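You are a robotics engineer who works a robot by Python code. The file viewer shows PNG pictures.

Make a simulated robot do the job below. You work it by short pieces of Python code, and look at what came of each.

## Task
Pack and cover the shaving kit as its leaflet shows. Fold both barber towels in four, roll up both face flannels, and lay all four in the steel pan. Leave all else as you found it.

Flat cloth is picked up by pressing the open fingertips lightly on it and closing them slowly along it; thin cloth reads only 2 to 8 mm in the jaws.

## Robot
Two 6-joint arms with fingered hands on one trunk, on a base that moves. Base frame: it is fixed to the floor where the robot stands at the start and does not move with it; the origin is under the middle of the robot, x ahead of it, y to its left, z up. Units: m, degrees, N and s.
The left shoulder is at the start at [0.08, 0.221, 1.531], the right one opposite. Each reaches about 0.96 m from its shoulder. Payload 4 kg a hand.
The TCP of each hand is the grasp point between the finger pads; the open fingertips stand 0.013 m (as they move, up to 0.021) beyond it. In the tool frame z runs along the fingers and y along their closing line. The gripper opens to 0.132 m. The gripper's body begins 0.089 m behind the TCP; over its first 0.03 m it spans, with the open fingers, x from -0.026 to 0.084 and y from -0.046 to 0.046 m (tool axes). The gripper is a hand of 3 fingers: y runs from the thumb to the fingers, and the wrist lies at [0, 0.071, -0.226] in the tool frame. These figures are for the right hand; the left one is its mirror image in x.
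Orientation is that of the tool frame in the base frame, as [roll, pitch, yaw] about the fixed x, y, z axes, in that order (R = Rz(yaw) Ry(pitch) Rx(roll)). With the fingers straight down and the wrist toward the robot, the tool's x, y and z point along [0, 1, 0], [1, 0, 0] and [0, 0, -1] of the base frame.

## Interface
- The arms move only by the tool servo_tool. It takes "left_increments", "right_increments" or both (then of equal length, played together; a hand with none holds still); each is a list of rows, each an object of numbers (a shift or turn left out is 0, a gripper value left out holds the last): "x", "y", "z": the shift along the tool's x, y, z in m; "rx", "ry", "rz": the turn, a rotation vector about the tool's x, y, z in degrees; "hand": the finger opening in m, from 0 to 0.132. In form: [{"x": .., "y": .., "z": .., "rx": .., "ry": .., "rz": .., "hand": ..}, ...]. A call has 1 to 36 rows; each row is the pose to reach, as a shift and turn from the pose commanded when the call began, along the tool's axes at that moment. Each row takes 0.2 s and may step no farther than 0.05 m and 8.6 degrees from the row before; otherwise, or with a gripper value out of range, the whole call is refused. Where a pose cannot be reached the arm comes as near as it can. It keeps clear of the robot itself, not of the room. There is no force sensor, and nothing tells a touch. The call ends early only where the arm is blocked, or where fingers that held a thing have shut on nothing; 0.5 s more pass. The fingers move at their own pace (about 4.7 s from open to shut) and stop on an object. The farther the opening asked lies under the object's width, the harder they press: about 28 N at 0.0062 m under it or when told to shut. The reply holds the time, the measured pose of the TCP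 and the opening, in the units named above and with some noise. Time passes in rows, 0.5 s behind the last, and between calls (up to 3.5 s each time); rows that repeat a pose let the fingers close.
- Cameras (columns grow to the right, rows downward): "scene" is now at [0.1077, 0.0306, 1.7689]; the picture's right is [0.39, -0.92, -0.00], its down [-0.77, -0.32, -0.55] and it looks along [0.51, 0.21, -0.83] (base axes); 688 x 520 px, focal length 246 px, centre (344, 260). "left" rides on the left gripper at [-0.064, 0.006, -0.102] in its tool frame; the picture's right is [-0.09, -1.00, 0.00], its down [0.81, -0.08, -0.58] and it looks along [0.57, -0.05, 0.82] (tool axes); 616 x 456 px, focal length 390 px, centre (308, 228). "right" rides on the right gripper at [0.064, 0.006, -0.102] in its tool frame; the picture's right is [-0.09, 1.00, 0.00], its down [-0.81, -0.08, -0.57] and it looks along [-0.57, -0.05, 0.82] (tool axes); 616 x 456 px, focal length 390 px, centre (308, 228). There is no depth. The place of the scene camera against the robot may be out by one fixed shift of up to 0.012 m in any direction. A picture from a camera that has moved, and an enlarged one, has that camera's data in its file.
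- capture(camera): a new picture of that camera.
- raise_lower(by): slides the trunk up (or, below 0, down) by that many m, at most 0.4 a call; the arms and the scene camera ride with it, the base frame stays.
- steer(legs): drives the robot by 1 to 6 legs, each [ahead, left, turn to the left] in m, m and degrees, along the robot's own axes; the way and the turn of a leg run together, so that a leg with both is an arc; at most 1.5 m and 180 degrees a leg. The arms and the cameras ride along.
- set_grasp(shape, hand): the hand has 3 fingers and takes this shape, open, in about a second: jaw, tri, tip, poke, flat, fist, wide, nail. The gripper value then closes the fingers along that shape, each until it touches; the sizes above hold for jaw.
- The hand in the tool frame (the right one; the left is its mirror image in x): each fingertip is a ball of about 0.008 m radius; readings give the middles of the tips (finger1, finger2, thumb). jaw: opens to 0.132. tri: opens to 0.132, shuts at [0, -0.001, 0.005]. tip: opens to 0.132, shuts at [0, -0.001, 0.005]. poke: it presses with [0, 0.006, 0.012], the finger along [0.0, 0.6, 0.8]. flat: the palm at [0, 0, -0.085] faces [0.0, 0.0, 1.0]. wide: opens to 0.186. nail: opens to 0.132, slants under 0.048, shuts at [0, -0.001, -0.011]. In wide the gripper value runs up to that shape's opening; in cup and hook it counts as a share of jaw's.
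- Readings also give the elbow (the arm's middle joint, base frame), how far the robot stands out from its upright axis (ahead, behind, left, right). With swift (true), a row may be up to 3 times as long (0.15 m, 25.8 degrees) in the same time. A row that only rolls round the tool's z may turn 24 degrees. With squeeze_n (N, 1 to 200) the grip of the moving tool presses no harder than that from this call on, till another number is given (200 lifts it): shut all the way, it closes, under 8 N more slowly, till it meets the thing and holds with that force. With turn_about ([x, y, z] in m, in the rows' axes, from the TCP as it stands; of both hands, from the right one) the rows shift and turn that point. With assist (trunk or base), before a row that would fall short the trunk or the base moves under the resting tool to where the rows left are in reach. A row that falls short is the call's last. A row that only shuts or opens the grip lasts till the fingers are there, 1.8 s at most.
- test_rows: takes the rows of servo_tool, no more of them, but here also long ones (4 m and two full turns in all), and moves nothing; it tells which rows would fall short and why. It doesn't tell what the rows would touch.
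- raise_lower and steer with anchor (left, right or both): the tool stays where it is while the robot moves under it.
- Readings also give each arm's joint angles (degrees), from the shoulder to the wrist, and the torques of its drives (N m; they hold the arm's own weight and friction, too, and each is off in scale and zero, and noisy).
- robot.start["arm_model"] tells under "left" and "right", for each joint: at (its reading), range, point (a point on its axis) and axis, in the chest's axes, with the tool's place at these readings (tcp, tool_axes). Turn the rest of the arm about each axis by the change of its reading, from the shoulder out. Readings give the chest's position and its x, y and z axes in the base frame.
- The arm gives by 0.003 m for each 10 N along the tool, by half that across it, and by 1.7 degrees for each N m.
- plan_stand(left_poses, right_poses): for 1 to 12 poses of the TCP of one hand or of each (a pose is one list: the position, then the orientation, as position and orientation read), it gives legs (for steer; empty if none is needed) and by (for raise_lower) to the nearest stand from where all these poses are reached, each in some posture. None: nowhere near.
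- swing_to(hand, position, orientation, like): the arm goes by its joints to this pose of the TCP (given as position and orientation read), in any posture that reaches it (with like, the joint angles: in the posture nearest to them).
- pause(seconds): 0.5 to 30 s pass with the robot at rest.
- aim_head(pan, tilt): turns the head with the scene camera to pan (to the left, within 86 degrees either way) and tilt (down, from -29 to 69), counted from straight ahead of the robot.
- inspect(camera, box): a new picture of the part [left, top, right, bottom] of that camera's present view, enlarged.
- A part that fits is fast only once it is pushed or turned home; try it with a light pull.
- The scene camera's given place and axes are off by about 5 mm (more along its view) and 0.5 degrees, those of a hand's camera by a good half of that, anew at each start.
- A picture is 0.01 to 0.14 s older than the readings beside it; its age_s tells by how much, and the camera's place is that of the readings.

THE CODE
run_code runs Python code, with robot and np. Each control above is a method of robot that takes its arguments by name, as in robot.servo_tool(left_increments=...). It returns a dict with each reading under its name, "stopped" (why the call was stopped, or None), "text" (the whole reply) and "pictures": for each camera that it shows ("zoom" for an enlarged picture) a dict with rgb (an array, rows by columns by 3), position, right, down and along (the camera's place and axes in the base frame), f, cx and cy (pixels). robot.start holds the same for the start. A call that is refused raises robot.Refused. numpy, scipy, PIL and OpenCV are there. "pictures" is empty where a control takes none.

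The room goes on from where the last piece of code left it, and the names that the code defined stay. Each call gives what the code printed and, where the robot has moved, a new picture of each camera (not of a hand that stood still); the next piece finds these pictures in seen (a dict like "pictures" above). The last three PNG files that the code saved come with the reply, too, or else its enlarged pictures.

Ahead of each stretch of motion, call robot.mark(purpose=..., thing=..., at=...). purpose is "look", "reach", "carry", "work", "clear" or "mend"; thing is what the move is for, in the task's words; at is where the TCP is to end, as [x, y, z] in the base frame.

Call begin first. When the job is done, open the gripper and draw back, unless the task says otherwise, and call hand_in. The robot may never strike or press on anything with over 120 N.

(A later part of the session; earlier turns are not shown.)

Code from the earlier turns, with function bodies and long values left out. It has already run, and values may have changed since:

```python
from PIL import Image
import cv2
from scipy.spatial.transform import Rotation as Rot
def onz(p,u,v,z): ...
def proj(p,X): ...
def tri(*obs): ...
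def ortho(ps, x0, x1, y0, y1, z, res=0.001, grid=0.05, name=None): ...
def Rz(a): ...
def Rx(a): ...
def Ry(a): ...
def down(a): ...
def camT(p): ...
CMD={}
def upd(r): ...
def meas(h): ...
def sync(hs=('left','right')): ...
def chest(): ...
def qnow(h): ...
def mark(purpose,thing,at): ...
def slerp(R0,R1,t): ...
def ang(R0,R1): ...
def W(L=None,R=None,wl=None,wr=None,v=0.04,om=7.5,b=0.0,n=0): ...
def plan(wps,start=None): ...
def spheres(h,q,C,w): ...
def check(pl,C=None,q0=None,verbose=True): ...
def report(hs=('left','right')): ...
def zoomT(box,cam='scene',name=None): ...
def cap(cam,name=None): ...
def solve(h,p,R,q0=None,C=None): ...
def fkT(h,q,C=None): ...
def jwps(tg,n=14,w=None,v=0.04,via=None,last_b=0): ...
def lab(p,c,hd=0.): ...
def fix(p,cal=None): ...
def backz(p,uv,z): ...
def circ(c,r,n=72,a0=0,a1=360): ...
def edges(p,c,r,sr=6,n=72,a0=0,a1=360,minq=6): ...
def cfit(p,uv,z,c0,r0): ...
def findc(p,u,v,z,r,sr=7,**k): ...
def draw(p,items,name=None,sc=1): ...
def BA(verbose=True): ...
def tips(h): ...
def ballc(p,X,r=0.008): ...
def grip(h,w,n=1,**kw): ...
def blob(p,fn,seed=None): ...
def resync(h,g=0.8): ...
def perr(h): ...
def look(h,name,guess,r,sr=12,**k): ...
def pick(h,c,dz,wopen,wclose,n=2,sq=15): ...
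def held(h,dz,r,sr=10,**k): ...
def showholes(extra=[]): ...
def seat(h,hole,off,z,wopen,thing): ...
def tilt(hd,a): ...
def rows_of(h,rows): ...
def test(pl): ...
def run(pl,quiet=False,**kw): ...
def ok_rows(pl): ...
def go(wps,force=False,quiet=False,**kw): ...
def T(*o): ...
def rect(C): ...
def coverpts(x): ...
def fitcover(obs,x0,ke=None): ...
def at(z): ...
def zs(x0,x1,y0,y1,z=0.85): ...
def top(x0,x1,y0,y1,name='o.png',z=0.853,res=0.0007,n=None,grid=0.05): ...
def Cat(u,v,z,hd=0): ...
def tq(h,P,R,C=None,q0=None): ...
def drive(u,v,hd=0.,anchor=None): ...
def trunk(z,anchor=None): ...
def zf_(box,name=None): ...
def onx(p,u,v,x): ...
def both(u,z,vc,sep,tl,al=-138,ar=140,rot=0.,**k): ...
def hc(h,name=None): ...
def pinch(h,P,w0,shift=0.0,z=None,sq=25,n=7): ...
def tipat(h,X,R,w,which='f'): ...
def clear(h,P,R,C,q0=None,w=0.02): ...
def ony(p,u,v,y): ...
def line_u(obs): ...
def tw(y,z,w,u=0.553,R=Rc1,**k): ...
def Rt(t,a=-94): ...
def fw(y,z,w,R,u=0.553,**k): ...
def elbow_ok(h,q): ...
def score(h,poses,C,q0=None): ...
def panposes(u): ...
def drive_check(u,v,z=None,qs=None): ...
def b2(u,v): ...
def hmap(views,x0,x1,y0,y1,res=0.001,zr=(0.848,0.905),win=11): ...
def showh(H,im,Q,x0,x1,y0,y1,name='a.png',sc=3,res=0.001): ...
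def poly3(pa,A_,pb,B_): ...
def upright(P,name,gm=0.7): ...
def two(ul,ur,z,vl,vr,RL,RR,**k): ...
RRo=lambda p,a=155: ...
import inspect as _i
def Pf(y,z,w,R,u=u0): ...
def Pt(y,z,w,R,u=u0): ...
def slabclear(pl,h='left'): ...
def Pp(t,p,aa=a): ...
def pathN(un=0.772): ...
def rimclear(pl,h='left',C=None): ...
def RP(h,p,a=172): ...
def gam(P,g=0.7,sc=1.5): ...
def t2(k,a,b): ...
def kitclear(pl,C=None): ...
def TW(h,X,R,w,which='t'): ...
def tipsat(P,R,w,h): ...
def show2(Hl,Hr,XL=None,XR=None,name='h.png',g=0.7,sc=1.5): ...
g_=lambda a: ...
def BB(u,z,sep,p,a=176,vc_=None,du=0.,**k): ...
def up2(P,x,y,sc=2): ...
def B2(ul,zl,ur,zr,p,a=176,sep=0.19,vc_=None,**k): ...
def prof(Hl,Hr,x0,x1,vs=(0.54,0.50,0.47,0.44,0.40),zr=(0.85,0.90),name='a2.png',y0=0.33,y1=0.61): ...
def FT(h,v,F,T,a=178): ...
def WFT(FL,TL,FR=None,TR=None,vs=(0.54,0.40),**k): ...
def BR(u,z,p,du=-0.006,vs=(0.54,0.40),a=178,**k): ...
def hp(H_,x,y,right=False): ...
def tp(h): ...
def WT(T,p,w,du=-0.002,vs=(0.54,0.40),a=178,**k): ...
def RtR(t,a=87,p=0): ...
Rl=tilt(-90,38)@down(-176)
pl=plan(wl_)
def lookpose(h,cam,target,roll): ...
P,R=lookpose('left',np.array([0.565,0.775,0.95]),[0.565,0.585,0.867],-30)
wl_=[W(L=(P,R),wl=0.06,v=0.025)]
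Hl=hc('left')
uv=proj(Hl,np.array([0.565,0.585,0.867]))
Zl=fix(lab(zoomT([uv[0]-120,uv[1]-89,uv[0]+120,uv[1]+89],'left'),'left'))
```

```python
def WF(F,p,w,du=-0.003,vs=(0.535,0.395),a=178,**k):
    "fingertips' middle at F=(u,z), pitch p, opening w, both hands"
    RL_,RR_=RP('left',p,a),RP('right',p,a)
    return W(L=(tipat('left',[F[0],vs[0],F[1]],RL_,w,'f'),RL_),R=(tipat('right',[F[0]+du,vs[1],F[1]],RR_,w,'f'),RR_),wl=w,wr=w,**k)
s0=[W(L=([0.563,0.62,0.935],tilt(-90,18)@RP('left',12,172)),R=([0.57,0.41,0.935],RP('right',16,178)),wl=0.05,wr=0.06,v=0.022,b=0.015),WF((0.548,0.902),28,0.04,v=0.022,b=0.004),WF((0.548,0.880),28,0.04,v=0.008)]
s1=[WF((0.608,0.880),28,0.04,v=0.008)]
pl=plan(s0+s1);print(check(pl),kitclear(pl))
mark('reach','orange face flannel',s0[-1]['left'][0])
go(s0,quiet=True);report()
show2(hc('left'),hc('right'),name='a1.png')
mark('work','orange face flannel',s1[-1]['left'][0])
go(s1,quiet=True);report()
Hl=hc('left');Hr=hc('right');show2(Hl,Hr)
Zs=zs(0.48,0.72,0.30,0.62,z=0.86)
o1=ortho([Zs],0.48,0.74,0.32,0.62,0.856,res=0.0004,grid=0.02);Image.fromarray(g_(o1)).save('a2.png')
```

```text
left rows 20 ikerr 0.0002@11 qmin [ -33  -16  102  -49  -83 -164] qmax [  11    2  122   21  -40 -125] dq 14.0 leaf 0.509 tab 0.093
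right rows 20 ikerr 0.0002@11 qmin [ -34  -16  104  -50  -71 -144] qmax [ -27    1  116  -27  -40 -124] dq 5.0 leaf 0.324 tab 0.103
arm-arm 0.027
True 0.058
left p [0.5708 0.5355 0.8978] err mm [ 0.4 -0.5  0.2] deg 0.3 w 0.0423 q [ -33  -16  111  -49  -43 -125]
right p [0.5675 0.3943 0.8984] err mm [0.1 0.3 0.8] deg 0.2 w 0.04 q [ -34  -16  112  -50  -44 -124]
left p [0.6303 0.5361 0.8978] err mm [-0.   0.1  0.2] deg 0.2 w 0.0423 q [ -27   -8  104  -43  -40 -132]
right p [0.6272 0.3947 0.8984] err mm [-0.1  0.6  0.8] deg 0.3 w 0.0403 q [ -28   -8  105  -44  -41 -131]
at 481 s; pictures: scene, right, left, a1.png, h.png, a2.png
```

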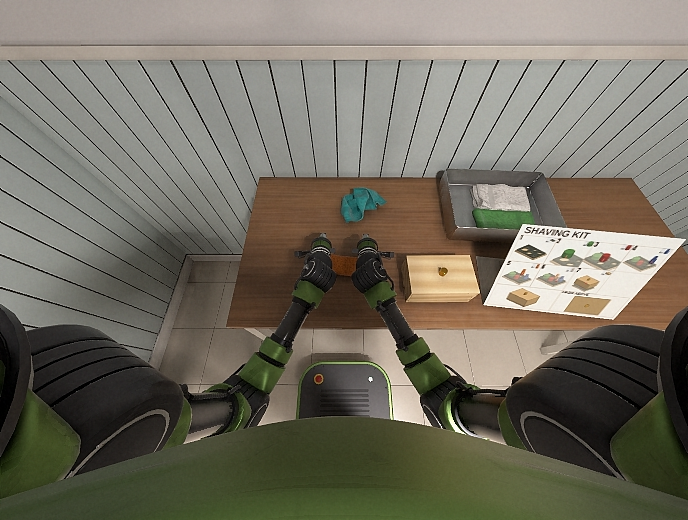

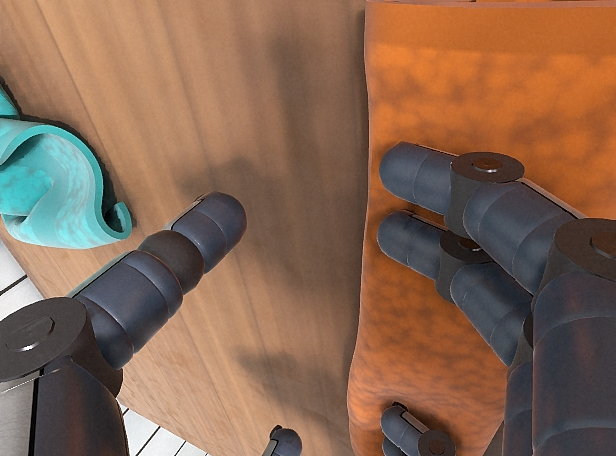

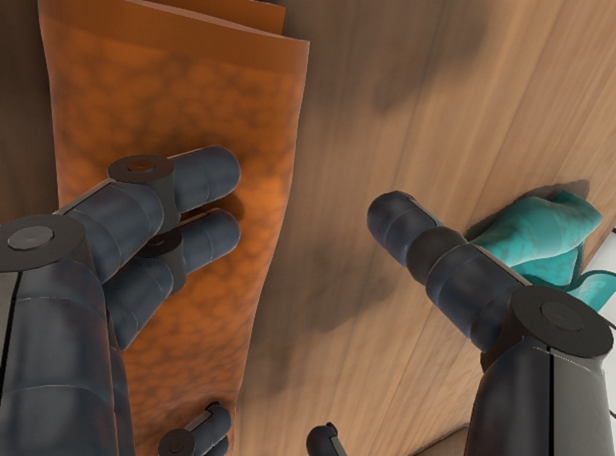

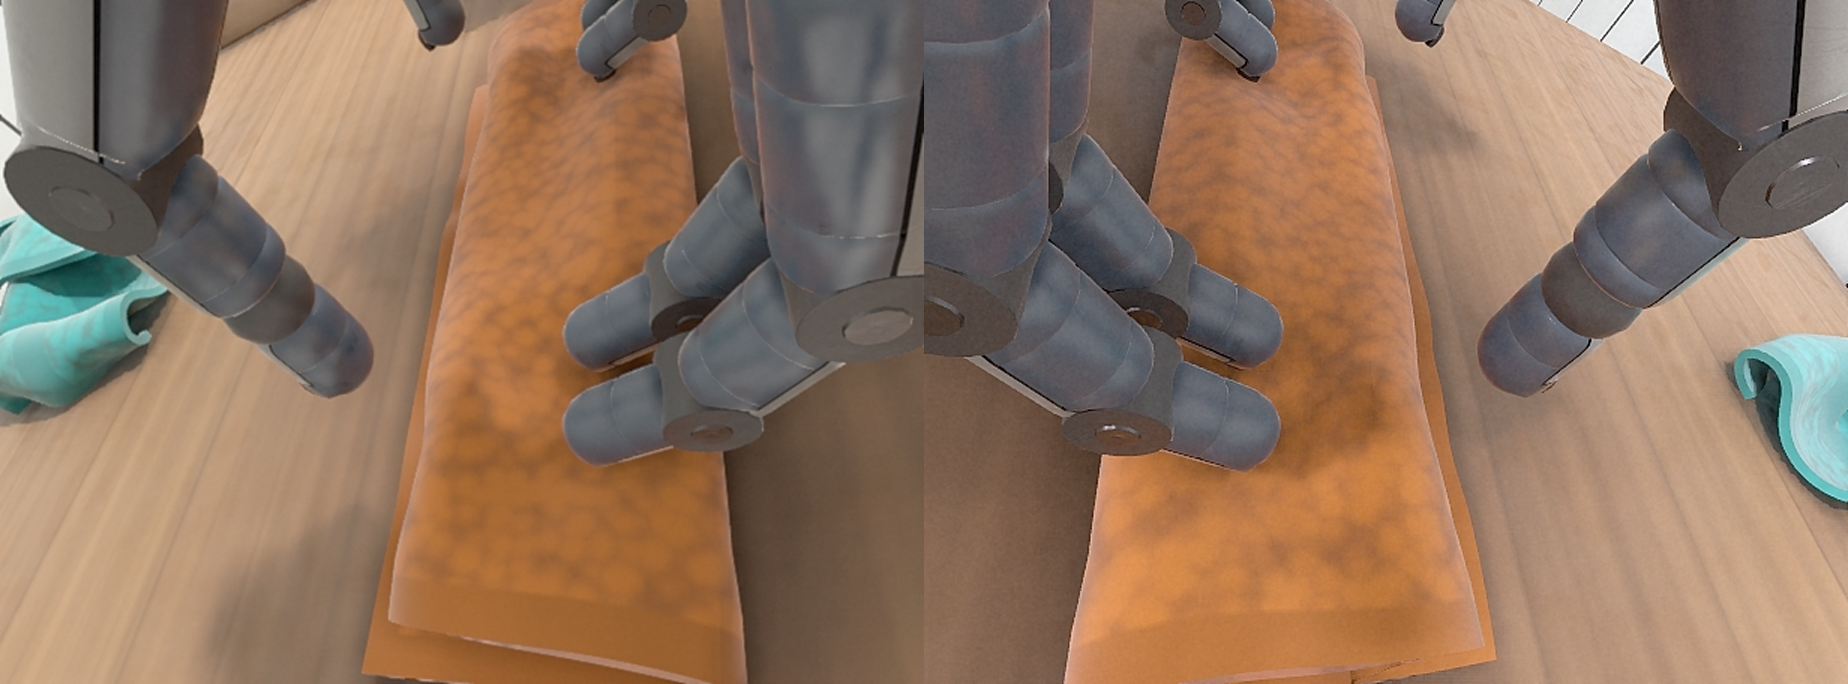

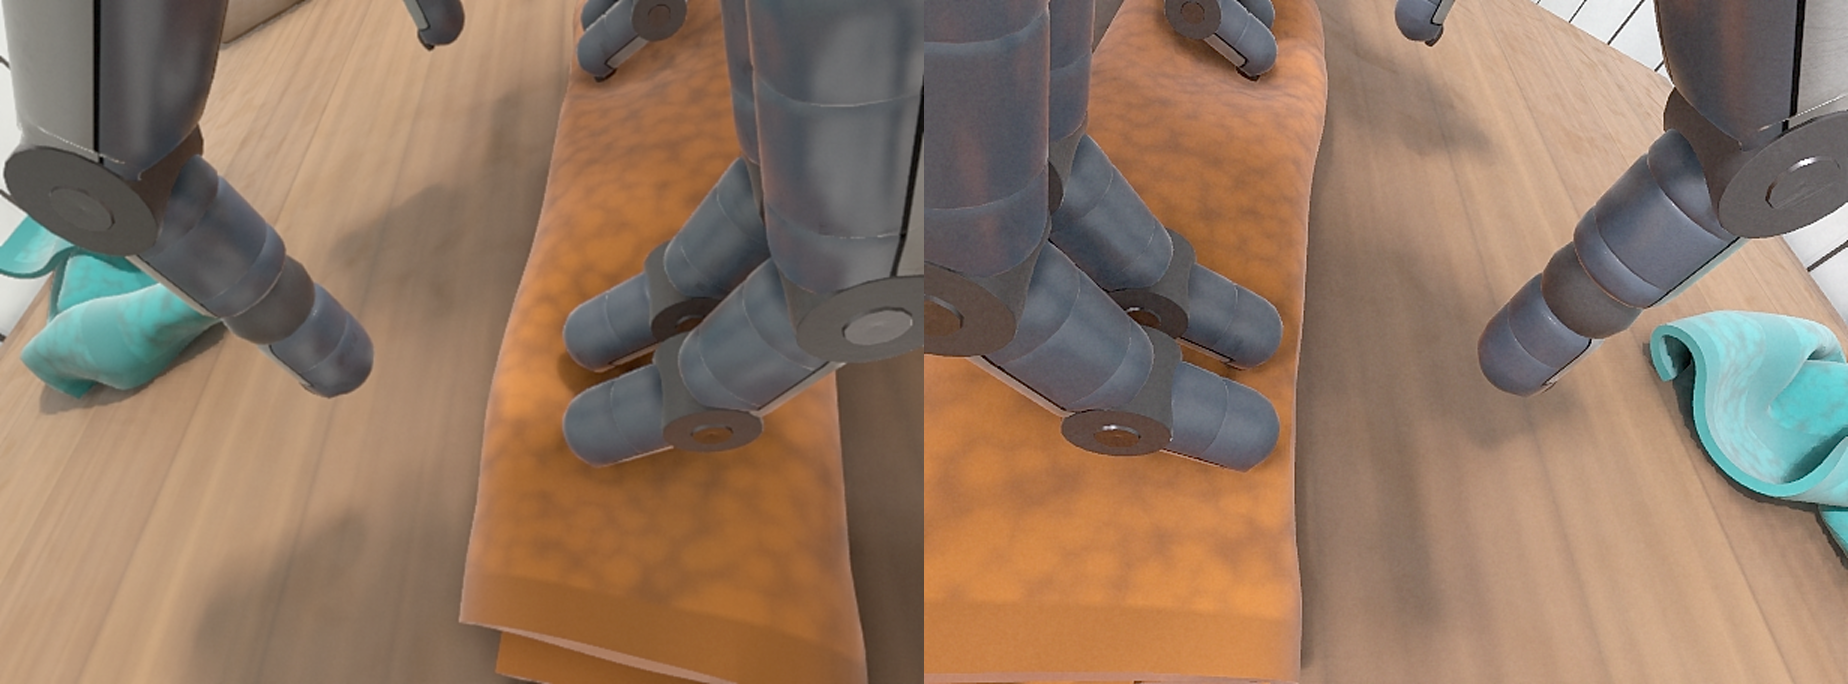

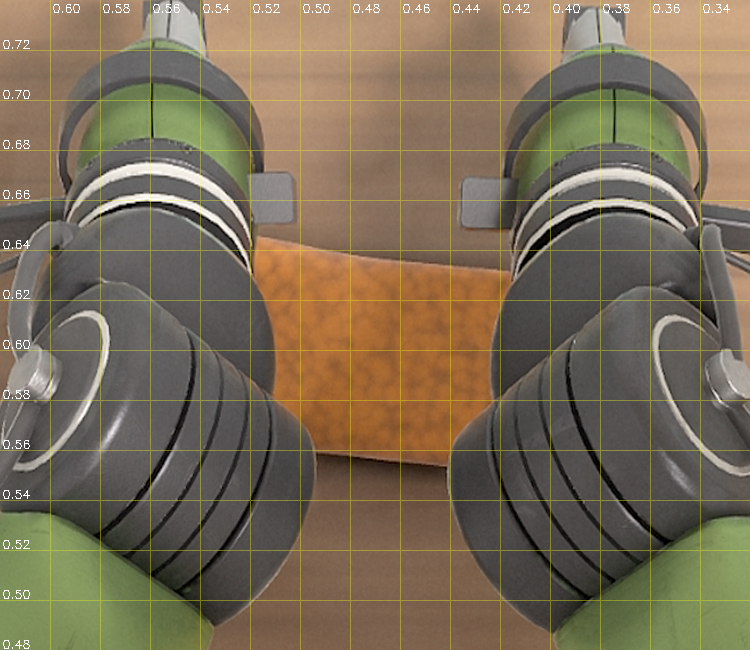

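```python
top(0.45,1.05,0.2,0.75,name='o.png')
Hl,Hr=hc('left'),hc('right');show2(Hl,Hr)
report()
```

```text
left p [0.6303 0.5361 0.8978] err mm [-0.   0.1  0.2] deg 0.2 w 0.0423 q [ -27   -8  104  -43  -40 -132]
right p [0.6272 0.3947 0.8984] err mm [-0.1  0.6  0.8] deg 0.3 w 0.0403 q [ -28   -8  105  -44  -41 -131]
at 481 s; pictures: o.png, h.png
```

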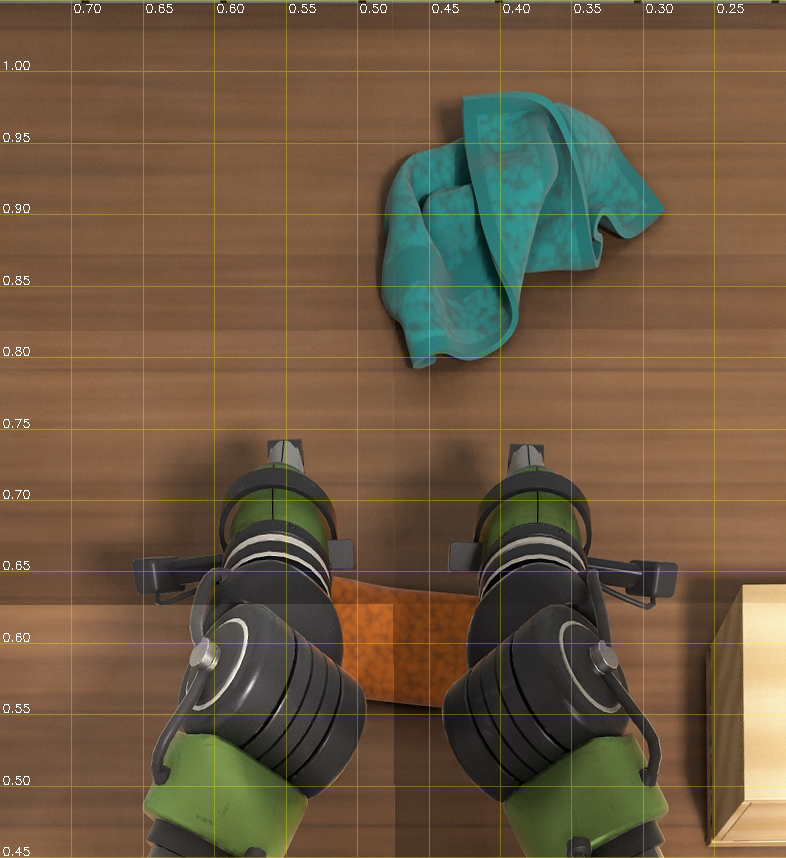

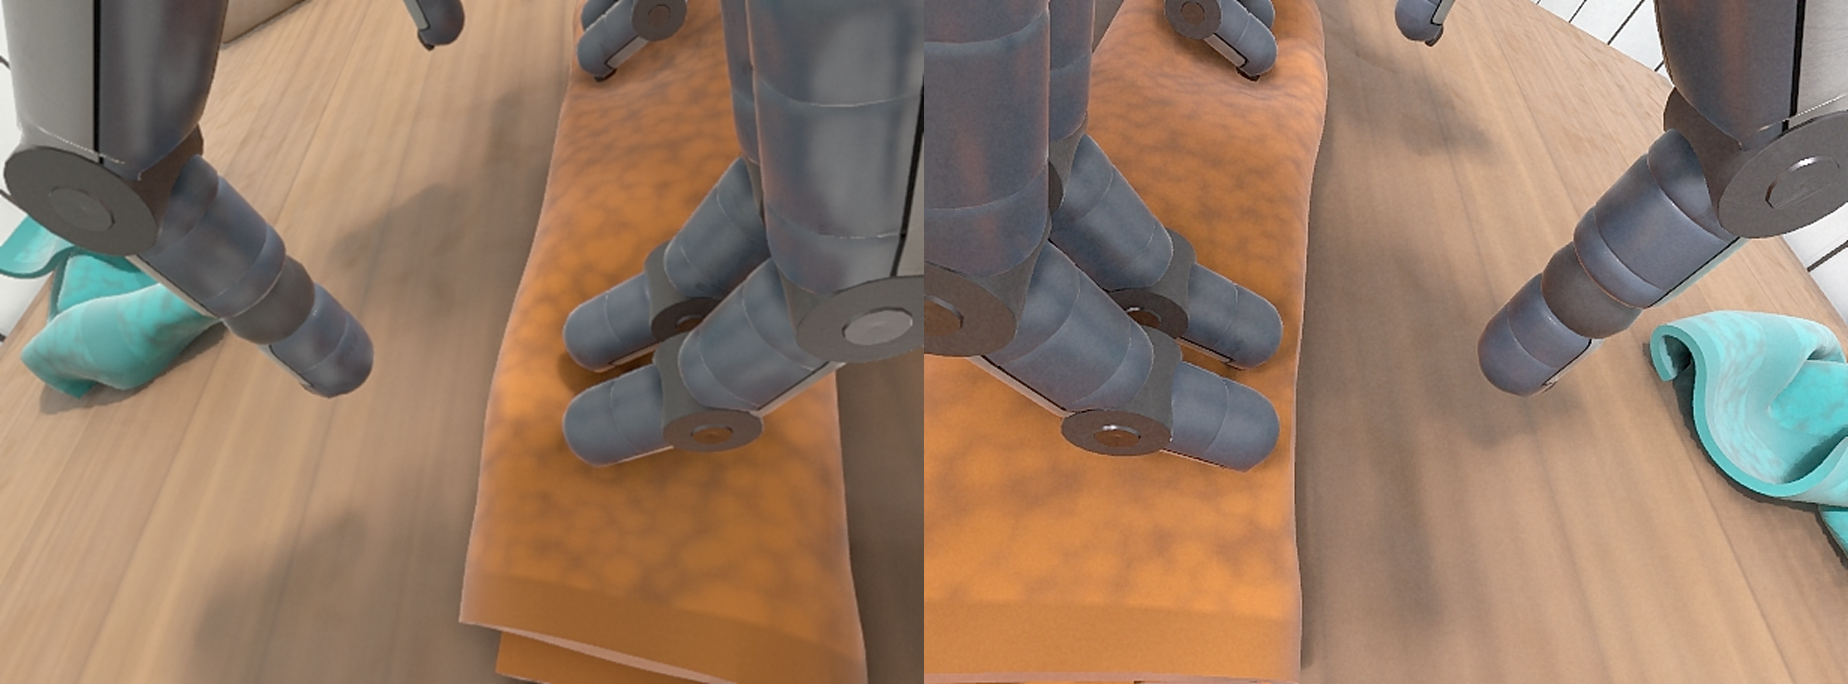

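```python
prof(Hl,Hr,0.531,0.661)
print(tips('left'),tips('right'))
```

```text
u     0.541 0.547 0.553 0.559 0.565 0.571 0.577 0.583 0.589 0.595 0.601 0.607 0.613 0.619 0.625 0.631 0.637 0.643 0.649 0.655
0.540 0.866 0.864 0.863 0.862 0.862 0.866 0.866 0.866 0.865 0.878 0.878 0.875 0.860 0.891 0.887 0.884 0.878 0.871 0.898 0.882
0.500 0.879 0.878 0.879   -     -     -   0.863 0.852 0.852 0.861 0.873 0.873 0.893 0.880 0.876 0.875 0.875   -     -   0.863
0.470 0.889 0.893   -     -     -     -   0.900 0.878 0.879 0.880 0.867 0.851 0.881 0.876 0.875 0.875 0.876 0.887 0.897 0.897
0.440 0.870 0.886 0.885   -     -   0.899 0.885 0.885 0.878 0.878 0.878 0.878 0.879 0.875 0.875 0.870   -     -   0.891 0.887
0.400 0.874 0.872 0.870 0.869 0.879 0.880 0.890 0.890 0.891 0.872 0.860 0.876 0.884 0.870 0.870 0.868 0.868 0.896 0.863 0.859
[[0.6074 0.5475 0.8805]
 [0.6086 0.5235 0.88  ]
 [0.6581 0.5363 0.9083]] [[0.6041 0.383  0.881 ]
 [0.6052 0.4072 0.8813]
 [0.6555 0.3936 0.9086]]
at 481 s; pictures: a2.png
```

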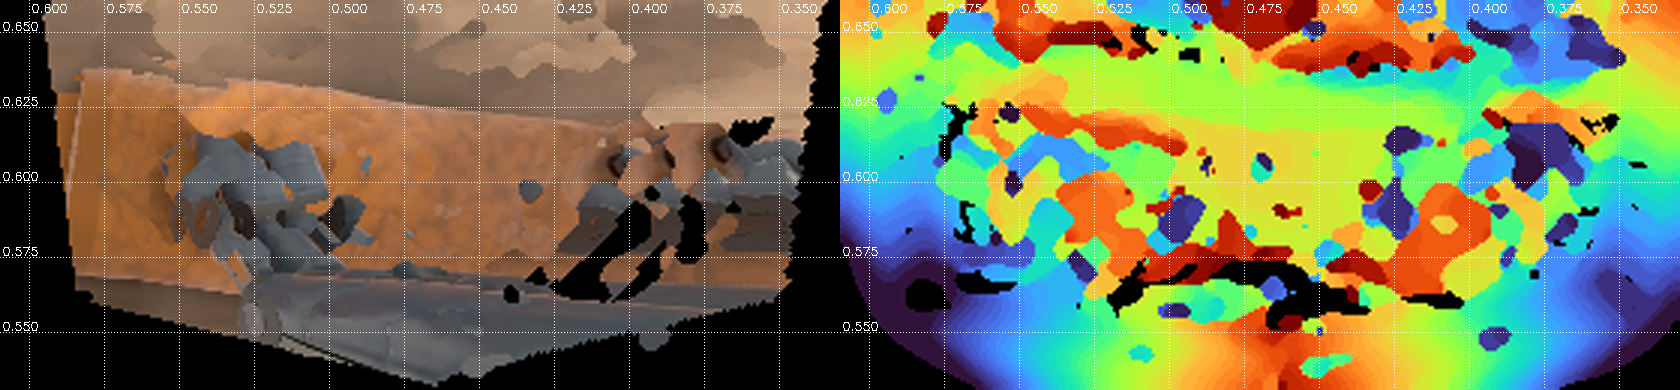

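```python
mark('work','orange face flannel',[0.685,0.465,0.898])
go([WF((0.660,0.8805),28,0.04,du=0.006,v=0.008)])
Hl,Hr=hc('left'),hc('right');show2(Hl,Hr)
top(0.5,0.8,0.28,0.66,name='o.png')
```

```text
left rows 8 ikerr 0.0001@0 qmin [ -26   -6   96  -43  -39 -136] qmax [ -23    0  103  -40  -37 -132] dq 1.0 leaf 0.504 tab 0.103
right rows 8 ikerr 0.0002@0 qmin [ -27   -7   95  -44  -40 -135] qmax [ -23    1  103  -40  -37 -131] dq 1.0 leaf 0.327 tab 0.103
arm-arm 0.027
left p [0.6823 0.5359 0.8982] err mm [-0.  -0.1  0.1] deg 0.3 w 0.0423 q [ -24   -1   97  -40  -37 -136]
right p [0.6884 0.3946 0.8983] err mm [0.  0.6 0.2] deg 0.3 w 0.0403 q [ -24    0   96  -40  -38 -135]
at 484 s; pictures: scene, right, left, h.png, o.png
```

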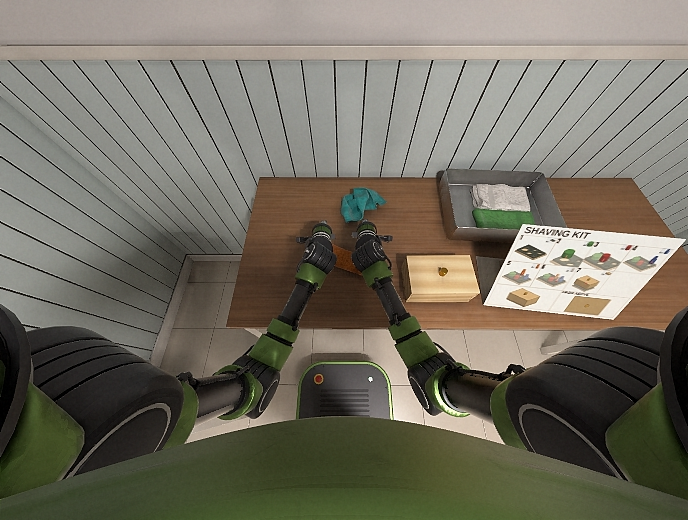

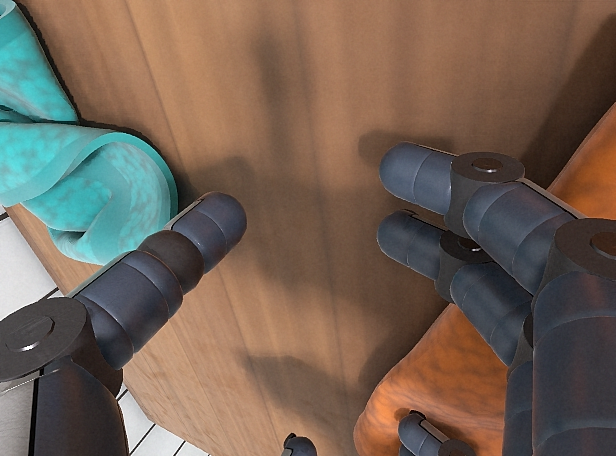

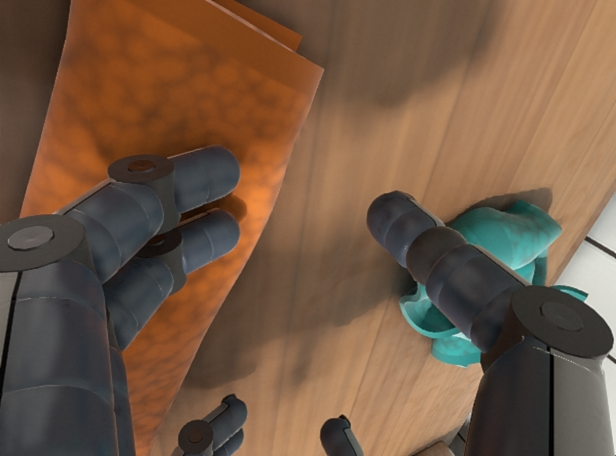

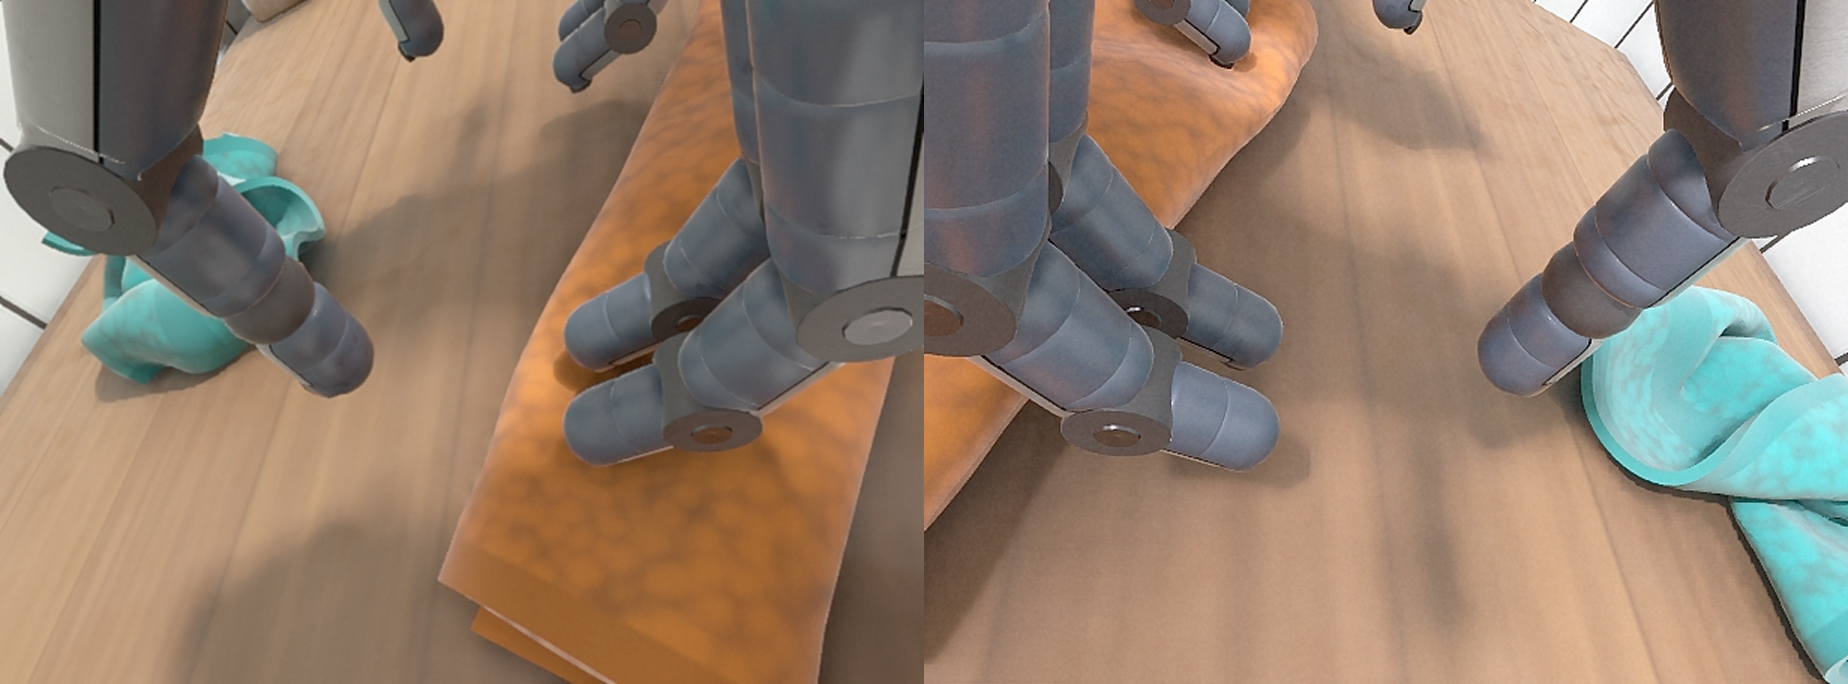

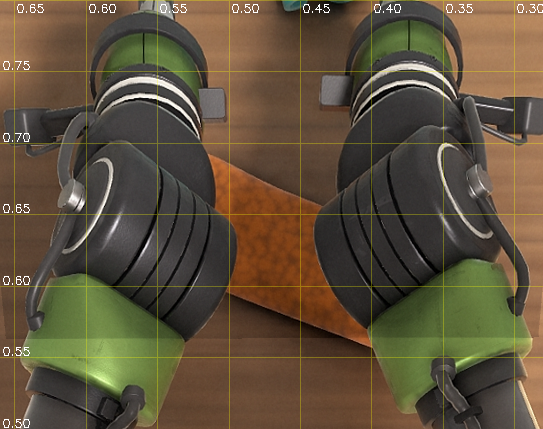

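```python
ax=np.array([np.sin(np.radians(23)),np.cos(np.radians(23)),0])
ctr=np.array([0.607,0.461,0.866]);endL=ctr+0.124*ax
cam=endL+0.19*ax+[0,0,0.083]
for roll in(-30,-10,-50):
    pL,RL=lookpose('left',cam,endL,roll)
    Rg=tilt(-23,10)@down(157)
    pR=np.array([ctr[0],ctr[1],0.95])
    wps=[W(L=CMD['left'][0]+[0,0.005,0.04],R=CMD['right'][0]+[-0.005,0,0.04],v=0.02,b=0.02),W(L=(pL,RL),R=(pR,Rg),wr=0.095,v=0.035)]
    pl=plan(wps);print(roll,pL);check(pl);print(kitclear(pl))
```

```text
-30 [0.6843 0.6514 0.8965]
left rows 12 ikerr 0.0361@11 qmin [ -23    0   45  -37  -83 -172] qmax [   6   39  103   22  -39 -139] dq 15.0 leaf 0.508 tab 0.079
right rows 12 ikerr 0.0000@3 qmin [ -37    0   99  -42  -83 -140] qmax [ -23    9  103  -36  -40 -125] dq 4.0 leaf 0.335 tab 0.122
arm-arm 0.029
0.075
-10 [0.6861 0.6511 0.8958]
left rows 10 ikerr 0.1118@9 qmin [ -23    0   60  -37  -80 -172] qmax [   8   30  103   32  -39 -139] dq 13.0 leaf 0.508 tab 0.080
right rows 10 ikerr 0.0000@3 qmin [ -37    0   99  -42  -83 -140] qmax [ -23    9  103  -37  -40 -125] dq 5.0 leaf 0.335 tab 0.123
arm-arm 0.030
0.075
-50 [0.6828 0.6515 0.8978]
left rows 14 ikerr 0.0151@13 qmin [ -23    0    2  -37  -87 -169] qmax [   4   60  103   14  -39 -139] dq 33.0 leaf 0.508 tab 0.075
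right rows 14 ikerr 0.0000@1 qmin [ -37    0   99  -42  -83 -140] qmax [ -23    9  103  -36  -40 -125] dq 4.0 leaf 0.335 tab 0.122
arm-arm 0.029
0.074
at 484 s; pictures: none, as the robot has not moved
```

```python
import io,contextlib
for angv in (23,15,8,0):
  for d,hh in((0.19,0.083),(0.19,0.11),(0.16,0.10)):
    for roll in(-30,-45,-60):
        a2=np.array([np.sin(np.radians(angv)),np.cos(np.radians(angv)),0])
        cam=endL+d*a2+[0,0,hh]
        pL,RL=lookpose('left',cam,endL+[0,0,0.01],roll)
        wps=[W(L=CMD['left'][0]+[0,0.005,0.04],v=0.02,b=0.02),W(L=(pL,RL),v=0.035)]
        pl=plan(wps);ok=check(pl,verbose=False)
        if ok: print(angv,d,hh,roll,pL,len(pl['left']),check.q['left'].round())
```

```text
23 0.19 0.11 -45 [0.6846 0.6552 0.9168] 13 [   4.   48.   31.   11.  -86. -167.]
23 0.16 0.1 -30 [0.6746 0.6292 0.903 ] 12 [   2.   34.   56.   15.  -87. -172.]
23 0.16 0.1 -45 [0.6735 0.6291 0.9039] 13 [   1.   44.   37.   10.  -87. -163.]
15 0.19 0.083 -45 [0.6719 0.6525 0.9022] 13 [   7.   40.   41.   20.  -87. -166.]
15 0.19 0.11 -30 [0.6745 0.6587 0.9157] 11 [   6.   31.   64.   18.  -88. -170.]
15 0.19 0.11 -45 [0.6734 0.6585 0.9166] 13 [   6.   38.   50.   13.  -91. -162.]
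15 0.19 0.11 -60 [0.6724 0.6582 0.9177] 14 [   6.   51.   22.   10.  -87. -154.]
15 0.16 0.1 -30 [0.6672 0.6313 0.9029] 11 [   3.   29.   66.   16.  -86. -167.]
15 0.16 0.1 -45 [0.666  0.6312 0.9037] 13 [   3.   36.   52.   12.  -90. -158.]
15 0.16 0.1 -60 [0.6651 0.6308 0.9048] 14 [   3.   47.   28.    9.  -88. -151.]
8 0.19 0.083 -30 [0.6636 0.6541 0.9013] 11 [  10.   26.   67.   26.  -84. -169.]
8 0.19 0.083 -45 [0.6624 0.6539 0.9021] 13 [   9.   33.   54.   21.  -89. -160.]
8 0.19 0.083 -60 [0.6615 0.6536 0.9032] 15 [   8.   43.   33.   18.  -89. -154.]
8 0.19 0.11 -30 [0.6644 0.6604 0.9156] 11 [   8.   25.   73.   19.  -87. -166.]
8 0.19 0.11 -45 [0.6632 0.6601 0.9165] 13 [   7.   32.   61.   14.  -92. -157.]
8 0.19 0.11 -60 [0.6623 0.6597 0.9175] 14 [   7.   40.   44.   11.  -95. -149.]
8 0.16 0.1 -30 [0.6605 0.6324 0.9028] 11 [   4.   24.   73.   16.  -85. -163.]
8 0.16 0.1 -45 [0.6593 0.6321 0.9036] 12 [   4.   31.   61.   13.  -90. -154.]
8 0.16 0.1 -60 [0.6583 0.6316 0.9046] 14 [   4.   38.   45.   10.  -93. -146.]
0 0.19 0.083 -30 [0.6526 0.6545 0.9012] 11 [  11.   20.   76.   25.  -82. -163.]
0 0.19 0.083 -45 [0.6515 0.6542 0.902 ] 13 [  10.   26.   66.   22.  -89. -155.]
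0 0.19 0.083 -60 [0.6506 0.6538 0.9031] 15 [  10.   34.   51.   19.  -93. -147.]
0 0.19 0.11 -30 [0.6526 0.6609 0.9155] 11 [   9.   20.   81.   18.  -85. -161.]
0 0.19 0.11 -45 [0.6515 0.6604 0.9163] 12 [   8.   26.   71.   15.  -92. -152.]
0 0.19 0.11 -60 [0.6506 0.6599 0.9174] 14 [   9.   32.   59.   13.  -97. -144.]
0 0.16 0.1 -30 [0.6526 0.6326 0.9027] 11 [   5.   19.   81.   16.  -83. -158.]
0 0.16 0.1 -45 [0.6515 0.6322 0.9034] 12 [   5.   25.   71.   13.  -90. -149.]
0 0.16 0.1 -60 [0.6506 0.6316 0.9045] 14 [   5.   31.   58.   12.  -95. -141.]
at 484 s; pictures: none, as the robot has not moved
```

```python
a2=np.array([np.sin(np.radians(12)),np.cos(np.radians(12)),0]);cam=endL+0.20*a2+[0,0,0.10]
pL,RL=lookpose('left',cam,endL+[0,0,0.012],-36)
Rg=tilt(-23,10)@down(157);pR=np.array([ctr[0]-0.012,ctr[1]+0.005,0.945])
wps=[W(L=CMD['left'][0]+[0,0.005,0.04],R=CMD['right'][0]+[-0.005,0,0.04],v=0.02,b=0.02),W(L=(pL,RL),R=(pR,Rg),wr=0.095,v=0.035)]
mark('reach','orange face flannel',pR)
go(wps)
Hl,Hr=hc('left'),hc('right')
uv=proj(Hl,np.array([endL]))[0];print(uv)
Z=fix(lab(zoomT([uv[0]-130,uv[1]-100,uv[0]+130,uv[1]+92],'left'),'left'))
top(0.5,0.8,0.28,0.66,name='o.png')
```

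```text
left rows 12 ikerr 0.0001@11 qmin [ -23    0   60  -37  -88 -167] qmax [   9   32  103   21  -39 -139] dq 10.0 leaf 0.508 tab 0.095
right rows 12 ikerr 0.0000@3 qmin [ -39    0   99  -43  -83 -140] qmax [ -23    8  104  -37  -40 -123] dq 4.0 leaf 0.335 tab 0.122
arm-arm 0.030
left p [0.6714 0.6661 0.9132] err mm [ 0.3  0.7 -0.2] deg 0.3 w 0.0423 q [   9   31   61   21  -89 -167]
right p [0.5958 0.4666 0.9449] err mm [ 0.8  0.6 -0.1] deg 0.3 w 0.0948 q [ -39    7  103  -43  -83 -124]
[315.1919 218.2148]
at 487 s; pictures: scene, right, left, o.png
```

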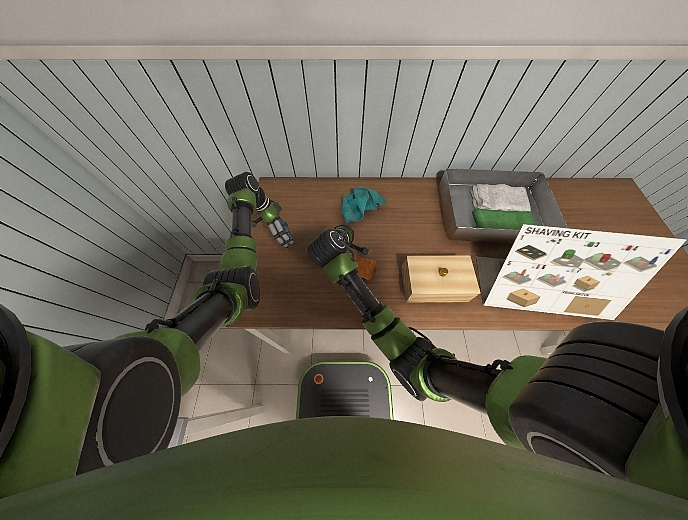

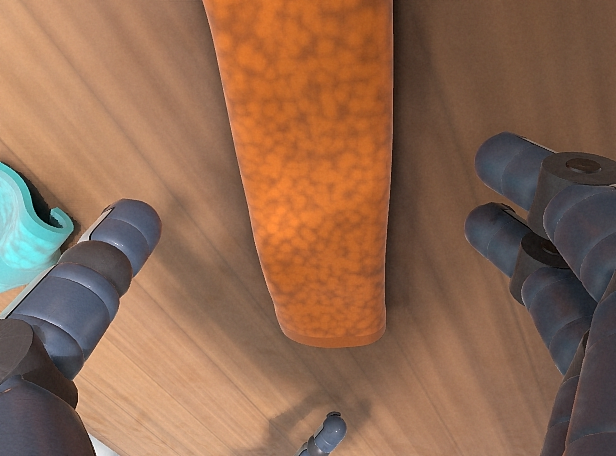

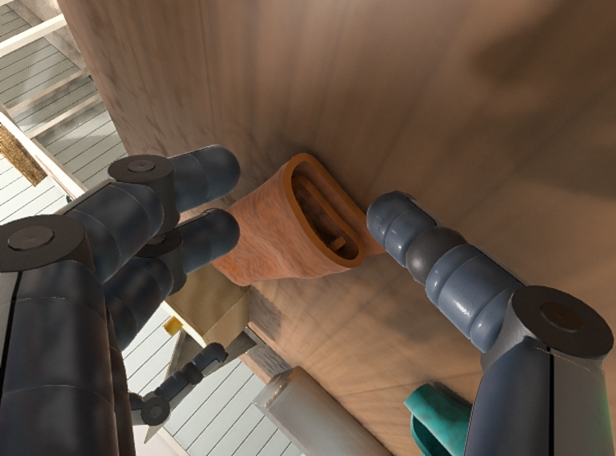

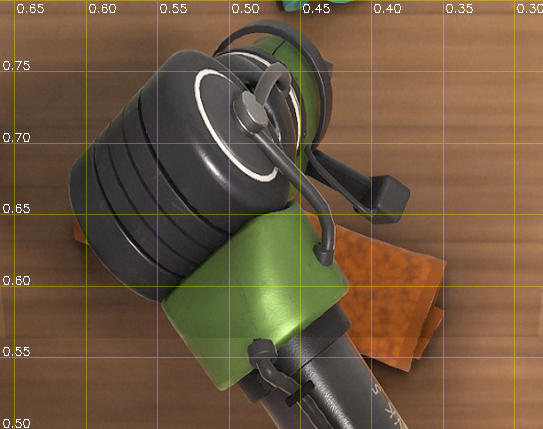

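```python
def level(P,name,gm=0.6,sc=2,X=None):
    "turn the picture so that the world's up is up"
    c=np.array(P['position']);upv=np.array([np.dot([0,0,1],P['right']),np.dot([0,0,1],P['down'])])
    a_=np.degrees(np.arctan2(upv[0],-upv[1]))
    g=(255*(np.asarray(P['rgb']).astype(float)/255)**gm).astype(np.uint8);h_,w_=g.shape[:2]
    M=cv2.getRotationMatrix2D((w_/2,h_/2),a_,sc);M[:,2]+=[w_*(sc-1)/2,h_*(sc-1)/2]
    Image.fromarray(cv2.warpAffine(g,M,(w_*sc,h_*sc),flags=cv2.INTER_CUBIC)).save(name)
Z=fix(lab(zoomT([245,135,415,285],'left'),'left'));level(Z,'e.png')
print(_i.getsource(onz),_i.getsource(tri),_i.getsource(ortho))
```

```text
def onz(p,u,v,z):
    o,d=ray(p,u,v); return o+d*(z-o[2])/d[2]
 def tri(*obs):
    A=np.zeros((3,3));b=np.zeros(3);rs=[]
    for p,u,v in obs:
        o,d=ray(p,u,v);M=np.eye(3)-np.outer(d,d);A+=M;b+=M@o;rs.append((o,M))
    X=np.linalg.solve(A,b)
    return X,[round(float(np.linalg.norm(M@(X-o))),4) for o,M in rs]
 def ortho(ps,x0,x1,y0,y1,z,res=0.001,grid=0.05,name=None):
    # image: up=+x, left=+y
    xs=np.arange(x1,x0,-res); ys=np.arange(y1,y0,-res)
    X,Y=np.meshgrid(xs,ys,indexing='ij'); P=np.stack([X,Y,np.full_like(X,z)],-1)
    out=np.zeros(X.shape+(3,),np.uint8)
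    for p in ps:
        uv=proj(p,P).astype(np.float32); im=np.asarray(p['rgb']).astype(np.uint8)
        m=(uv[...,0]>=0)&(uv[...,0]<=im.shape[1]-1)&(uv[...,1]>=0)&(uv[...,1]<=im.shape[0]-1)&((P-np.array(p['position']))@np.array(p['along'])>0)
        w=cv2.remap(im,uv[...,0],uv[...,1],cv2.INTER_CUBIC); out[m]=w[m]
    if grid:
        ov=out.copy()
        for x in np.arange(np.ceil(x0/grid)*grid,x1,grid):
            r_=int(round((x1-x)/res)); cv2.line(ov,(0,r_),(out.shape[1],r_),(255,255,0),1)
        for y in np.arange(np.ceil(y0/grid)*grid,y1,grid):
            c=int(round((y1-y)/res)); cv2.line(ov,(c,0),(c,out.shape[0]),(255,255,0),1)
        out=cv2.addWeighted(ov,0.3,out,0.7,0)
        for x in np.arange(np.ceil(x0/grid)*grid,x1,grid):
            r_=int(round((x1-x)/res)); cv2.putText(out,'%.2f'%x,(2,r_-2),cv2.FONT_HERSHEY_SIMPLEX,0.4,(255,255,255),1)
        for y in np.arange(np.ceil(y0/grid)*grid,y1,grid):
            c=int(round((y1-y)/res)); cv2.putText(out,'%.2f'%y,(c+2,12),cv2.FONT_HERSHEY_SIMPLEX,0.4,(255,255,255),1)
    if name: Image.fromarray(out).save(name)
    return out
at 487 s; pictures: e.png
```

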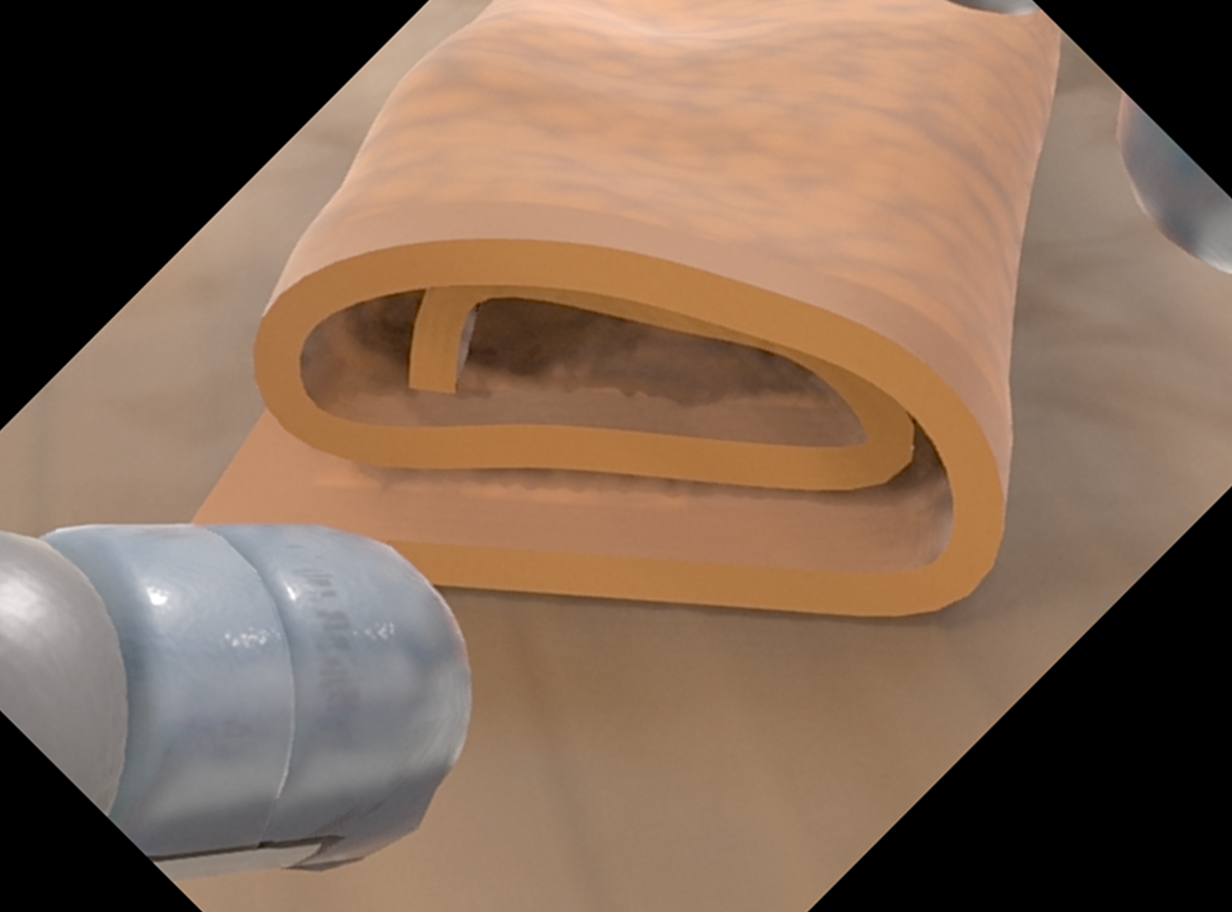

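```python
import linecache
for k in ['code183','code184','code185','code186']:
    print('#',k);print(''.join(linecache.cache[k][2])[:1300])
Hr=hc('right');Hl=hc('left')
print('rear',[onz(Hr,u,v,0.863).round(4) for u,v in((394,5),(392,120),(388,230),(386,325))])
print('front',[onz(Hr,u,v,0.870).round(4) for u,v in((205,5),(228,115),(254,235),(279,325))])
print('left end top',onz(Hr,335,347,0.88))
o=ortho([Hr],0.50,0.72,0.33,0.63,0.868,res=0.0004,grid=0.025,name='o.png')
```

```text
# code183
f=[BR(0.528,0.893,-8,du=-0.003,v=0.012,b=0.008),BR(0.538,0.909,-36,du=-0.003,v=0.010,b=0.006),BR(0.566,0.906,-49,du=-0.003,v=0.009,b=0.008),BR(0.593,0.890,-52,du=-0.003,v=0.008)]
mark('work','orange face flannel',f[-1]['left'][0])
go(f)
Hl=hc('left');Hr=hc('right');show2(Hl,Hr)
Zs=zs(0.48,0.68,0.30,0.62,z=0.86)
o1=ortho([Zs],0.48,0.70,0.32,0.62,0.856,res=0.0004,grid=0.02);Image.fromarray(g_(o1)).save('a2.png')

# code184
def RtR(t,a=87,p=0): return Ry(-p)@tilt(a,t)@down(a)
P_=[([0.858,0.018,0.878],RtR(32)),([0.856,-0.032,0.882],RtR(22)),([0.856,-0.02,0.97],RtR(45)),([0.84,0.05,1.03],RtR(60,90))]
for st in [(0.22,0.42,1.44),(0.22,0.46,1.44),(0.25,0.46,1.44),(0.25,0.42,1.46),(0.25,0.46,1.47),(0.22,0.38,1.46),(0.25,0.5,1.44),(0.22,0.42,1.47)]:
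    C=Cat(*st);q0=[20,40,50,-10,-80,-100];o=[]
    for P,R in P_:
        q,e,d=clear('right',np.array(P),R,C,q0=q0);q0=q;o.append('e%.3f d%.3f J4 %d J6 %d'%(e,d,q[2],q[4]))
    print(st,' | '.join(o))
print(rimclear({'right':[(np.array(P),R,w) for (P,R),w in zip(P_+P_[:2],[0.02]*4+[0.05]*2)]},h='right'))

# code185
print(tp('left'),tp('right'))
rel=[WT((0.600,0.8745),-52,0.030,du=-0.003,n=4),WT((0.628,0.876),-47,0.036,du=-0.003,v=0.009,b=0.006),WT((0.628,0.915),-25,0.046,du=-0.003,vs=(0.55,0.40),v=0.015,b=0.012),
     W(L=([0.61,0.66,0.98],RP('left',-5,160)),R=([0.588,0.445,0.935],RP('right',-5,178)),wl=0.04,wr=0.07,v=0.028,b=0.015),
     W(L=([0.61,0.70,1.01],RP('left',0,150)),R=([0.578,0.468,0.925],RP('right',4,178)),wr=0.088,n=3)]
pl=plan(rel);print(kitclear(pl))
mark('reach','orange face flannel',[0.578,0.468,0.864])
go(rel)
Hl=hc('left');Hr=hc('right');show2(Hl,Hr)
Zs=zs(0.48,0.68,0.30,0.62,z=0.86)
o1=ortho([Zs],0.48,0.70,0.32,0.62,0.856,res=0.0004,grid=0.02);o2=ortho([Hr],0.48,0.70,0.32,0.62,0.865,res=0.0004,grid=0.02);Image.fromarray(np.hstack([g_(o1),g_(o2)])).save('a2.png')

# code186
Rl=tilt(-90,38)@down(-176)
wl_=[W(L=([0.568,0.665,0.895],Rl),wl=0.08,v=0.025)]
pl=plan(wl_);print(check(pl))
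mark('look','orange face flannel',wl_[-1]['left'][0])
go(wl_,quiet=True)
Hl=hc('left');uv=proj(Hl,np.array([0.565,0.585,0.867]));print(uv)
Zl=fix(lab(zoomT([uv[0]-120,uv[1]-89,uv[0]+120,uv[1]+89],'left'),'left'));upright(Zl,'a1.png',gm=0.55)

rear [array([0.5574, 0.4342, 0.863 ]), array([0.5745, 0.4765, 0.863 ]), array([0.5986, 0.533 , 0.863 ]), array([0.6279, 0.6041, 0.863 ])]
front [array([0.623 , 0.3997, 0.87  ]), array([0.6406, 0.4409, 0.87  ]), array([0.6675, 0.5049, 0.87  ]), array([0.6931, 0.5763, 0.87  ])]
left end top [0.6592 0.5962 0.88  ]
at 487 s; pictures: o.png
```

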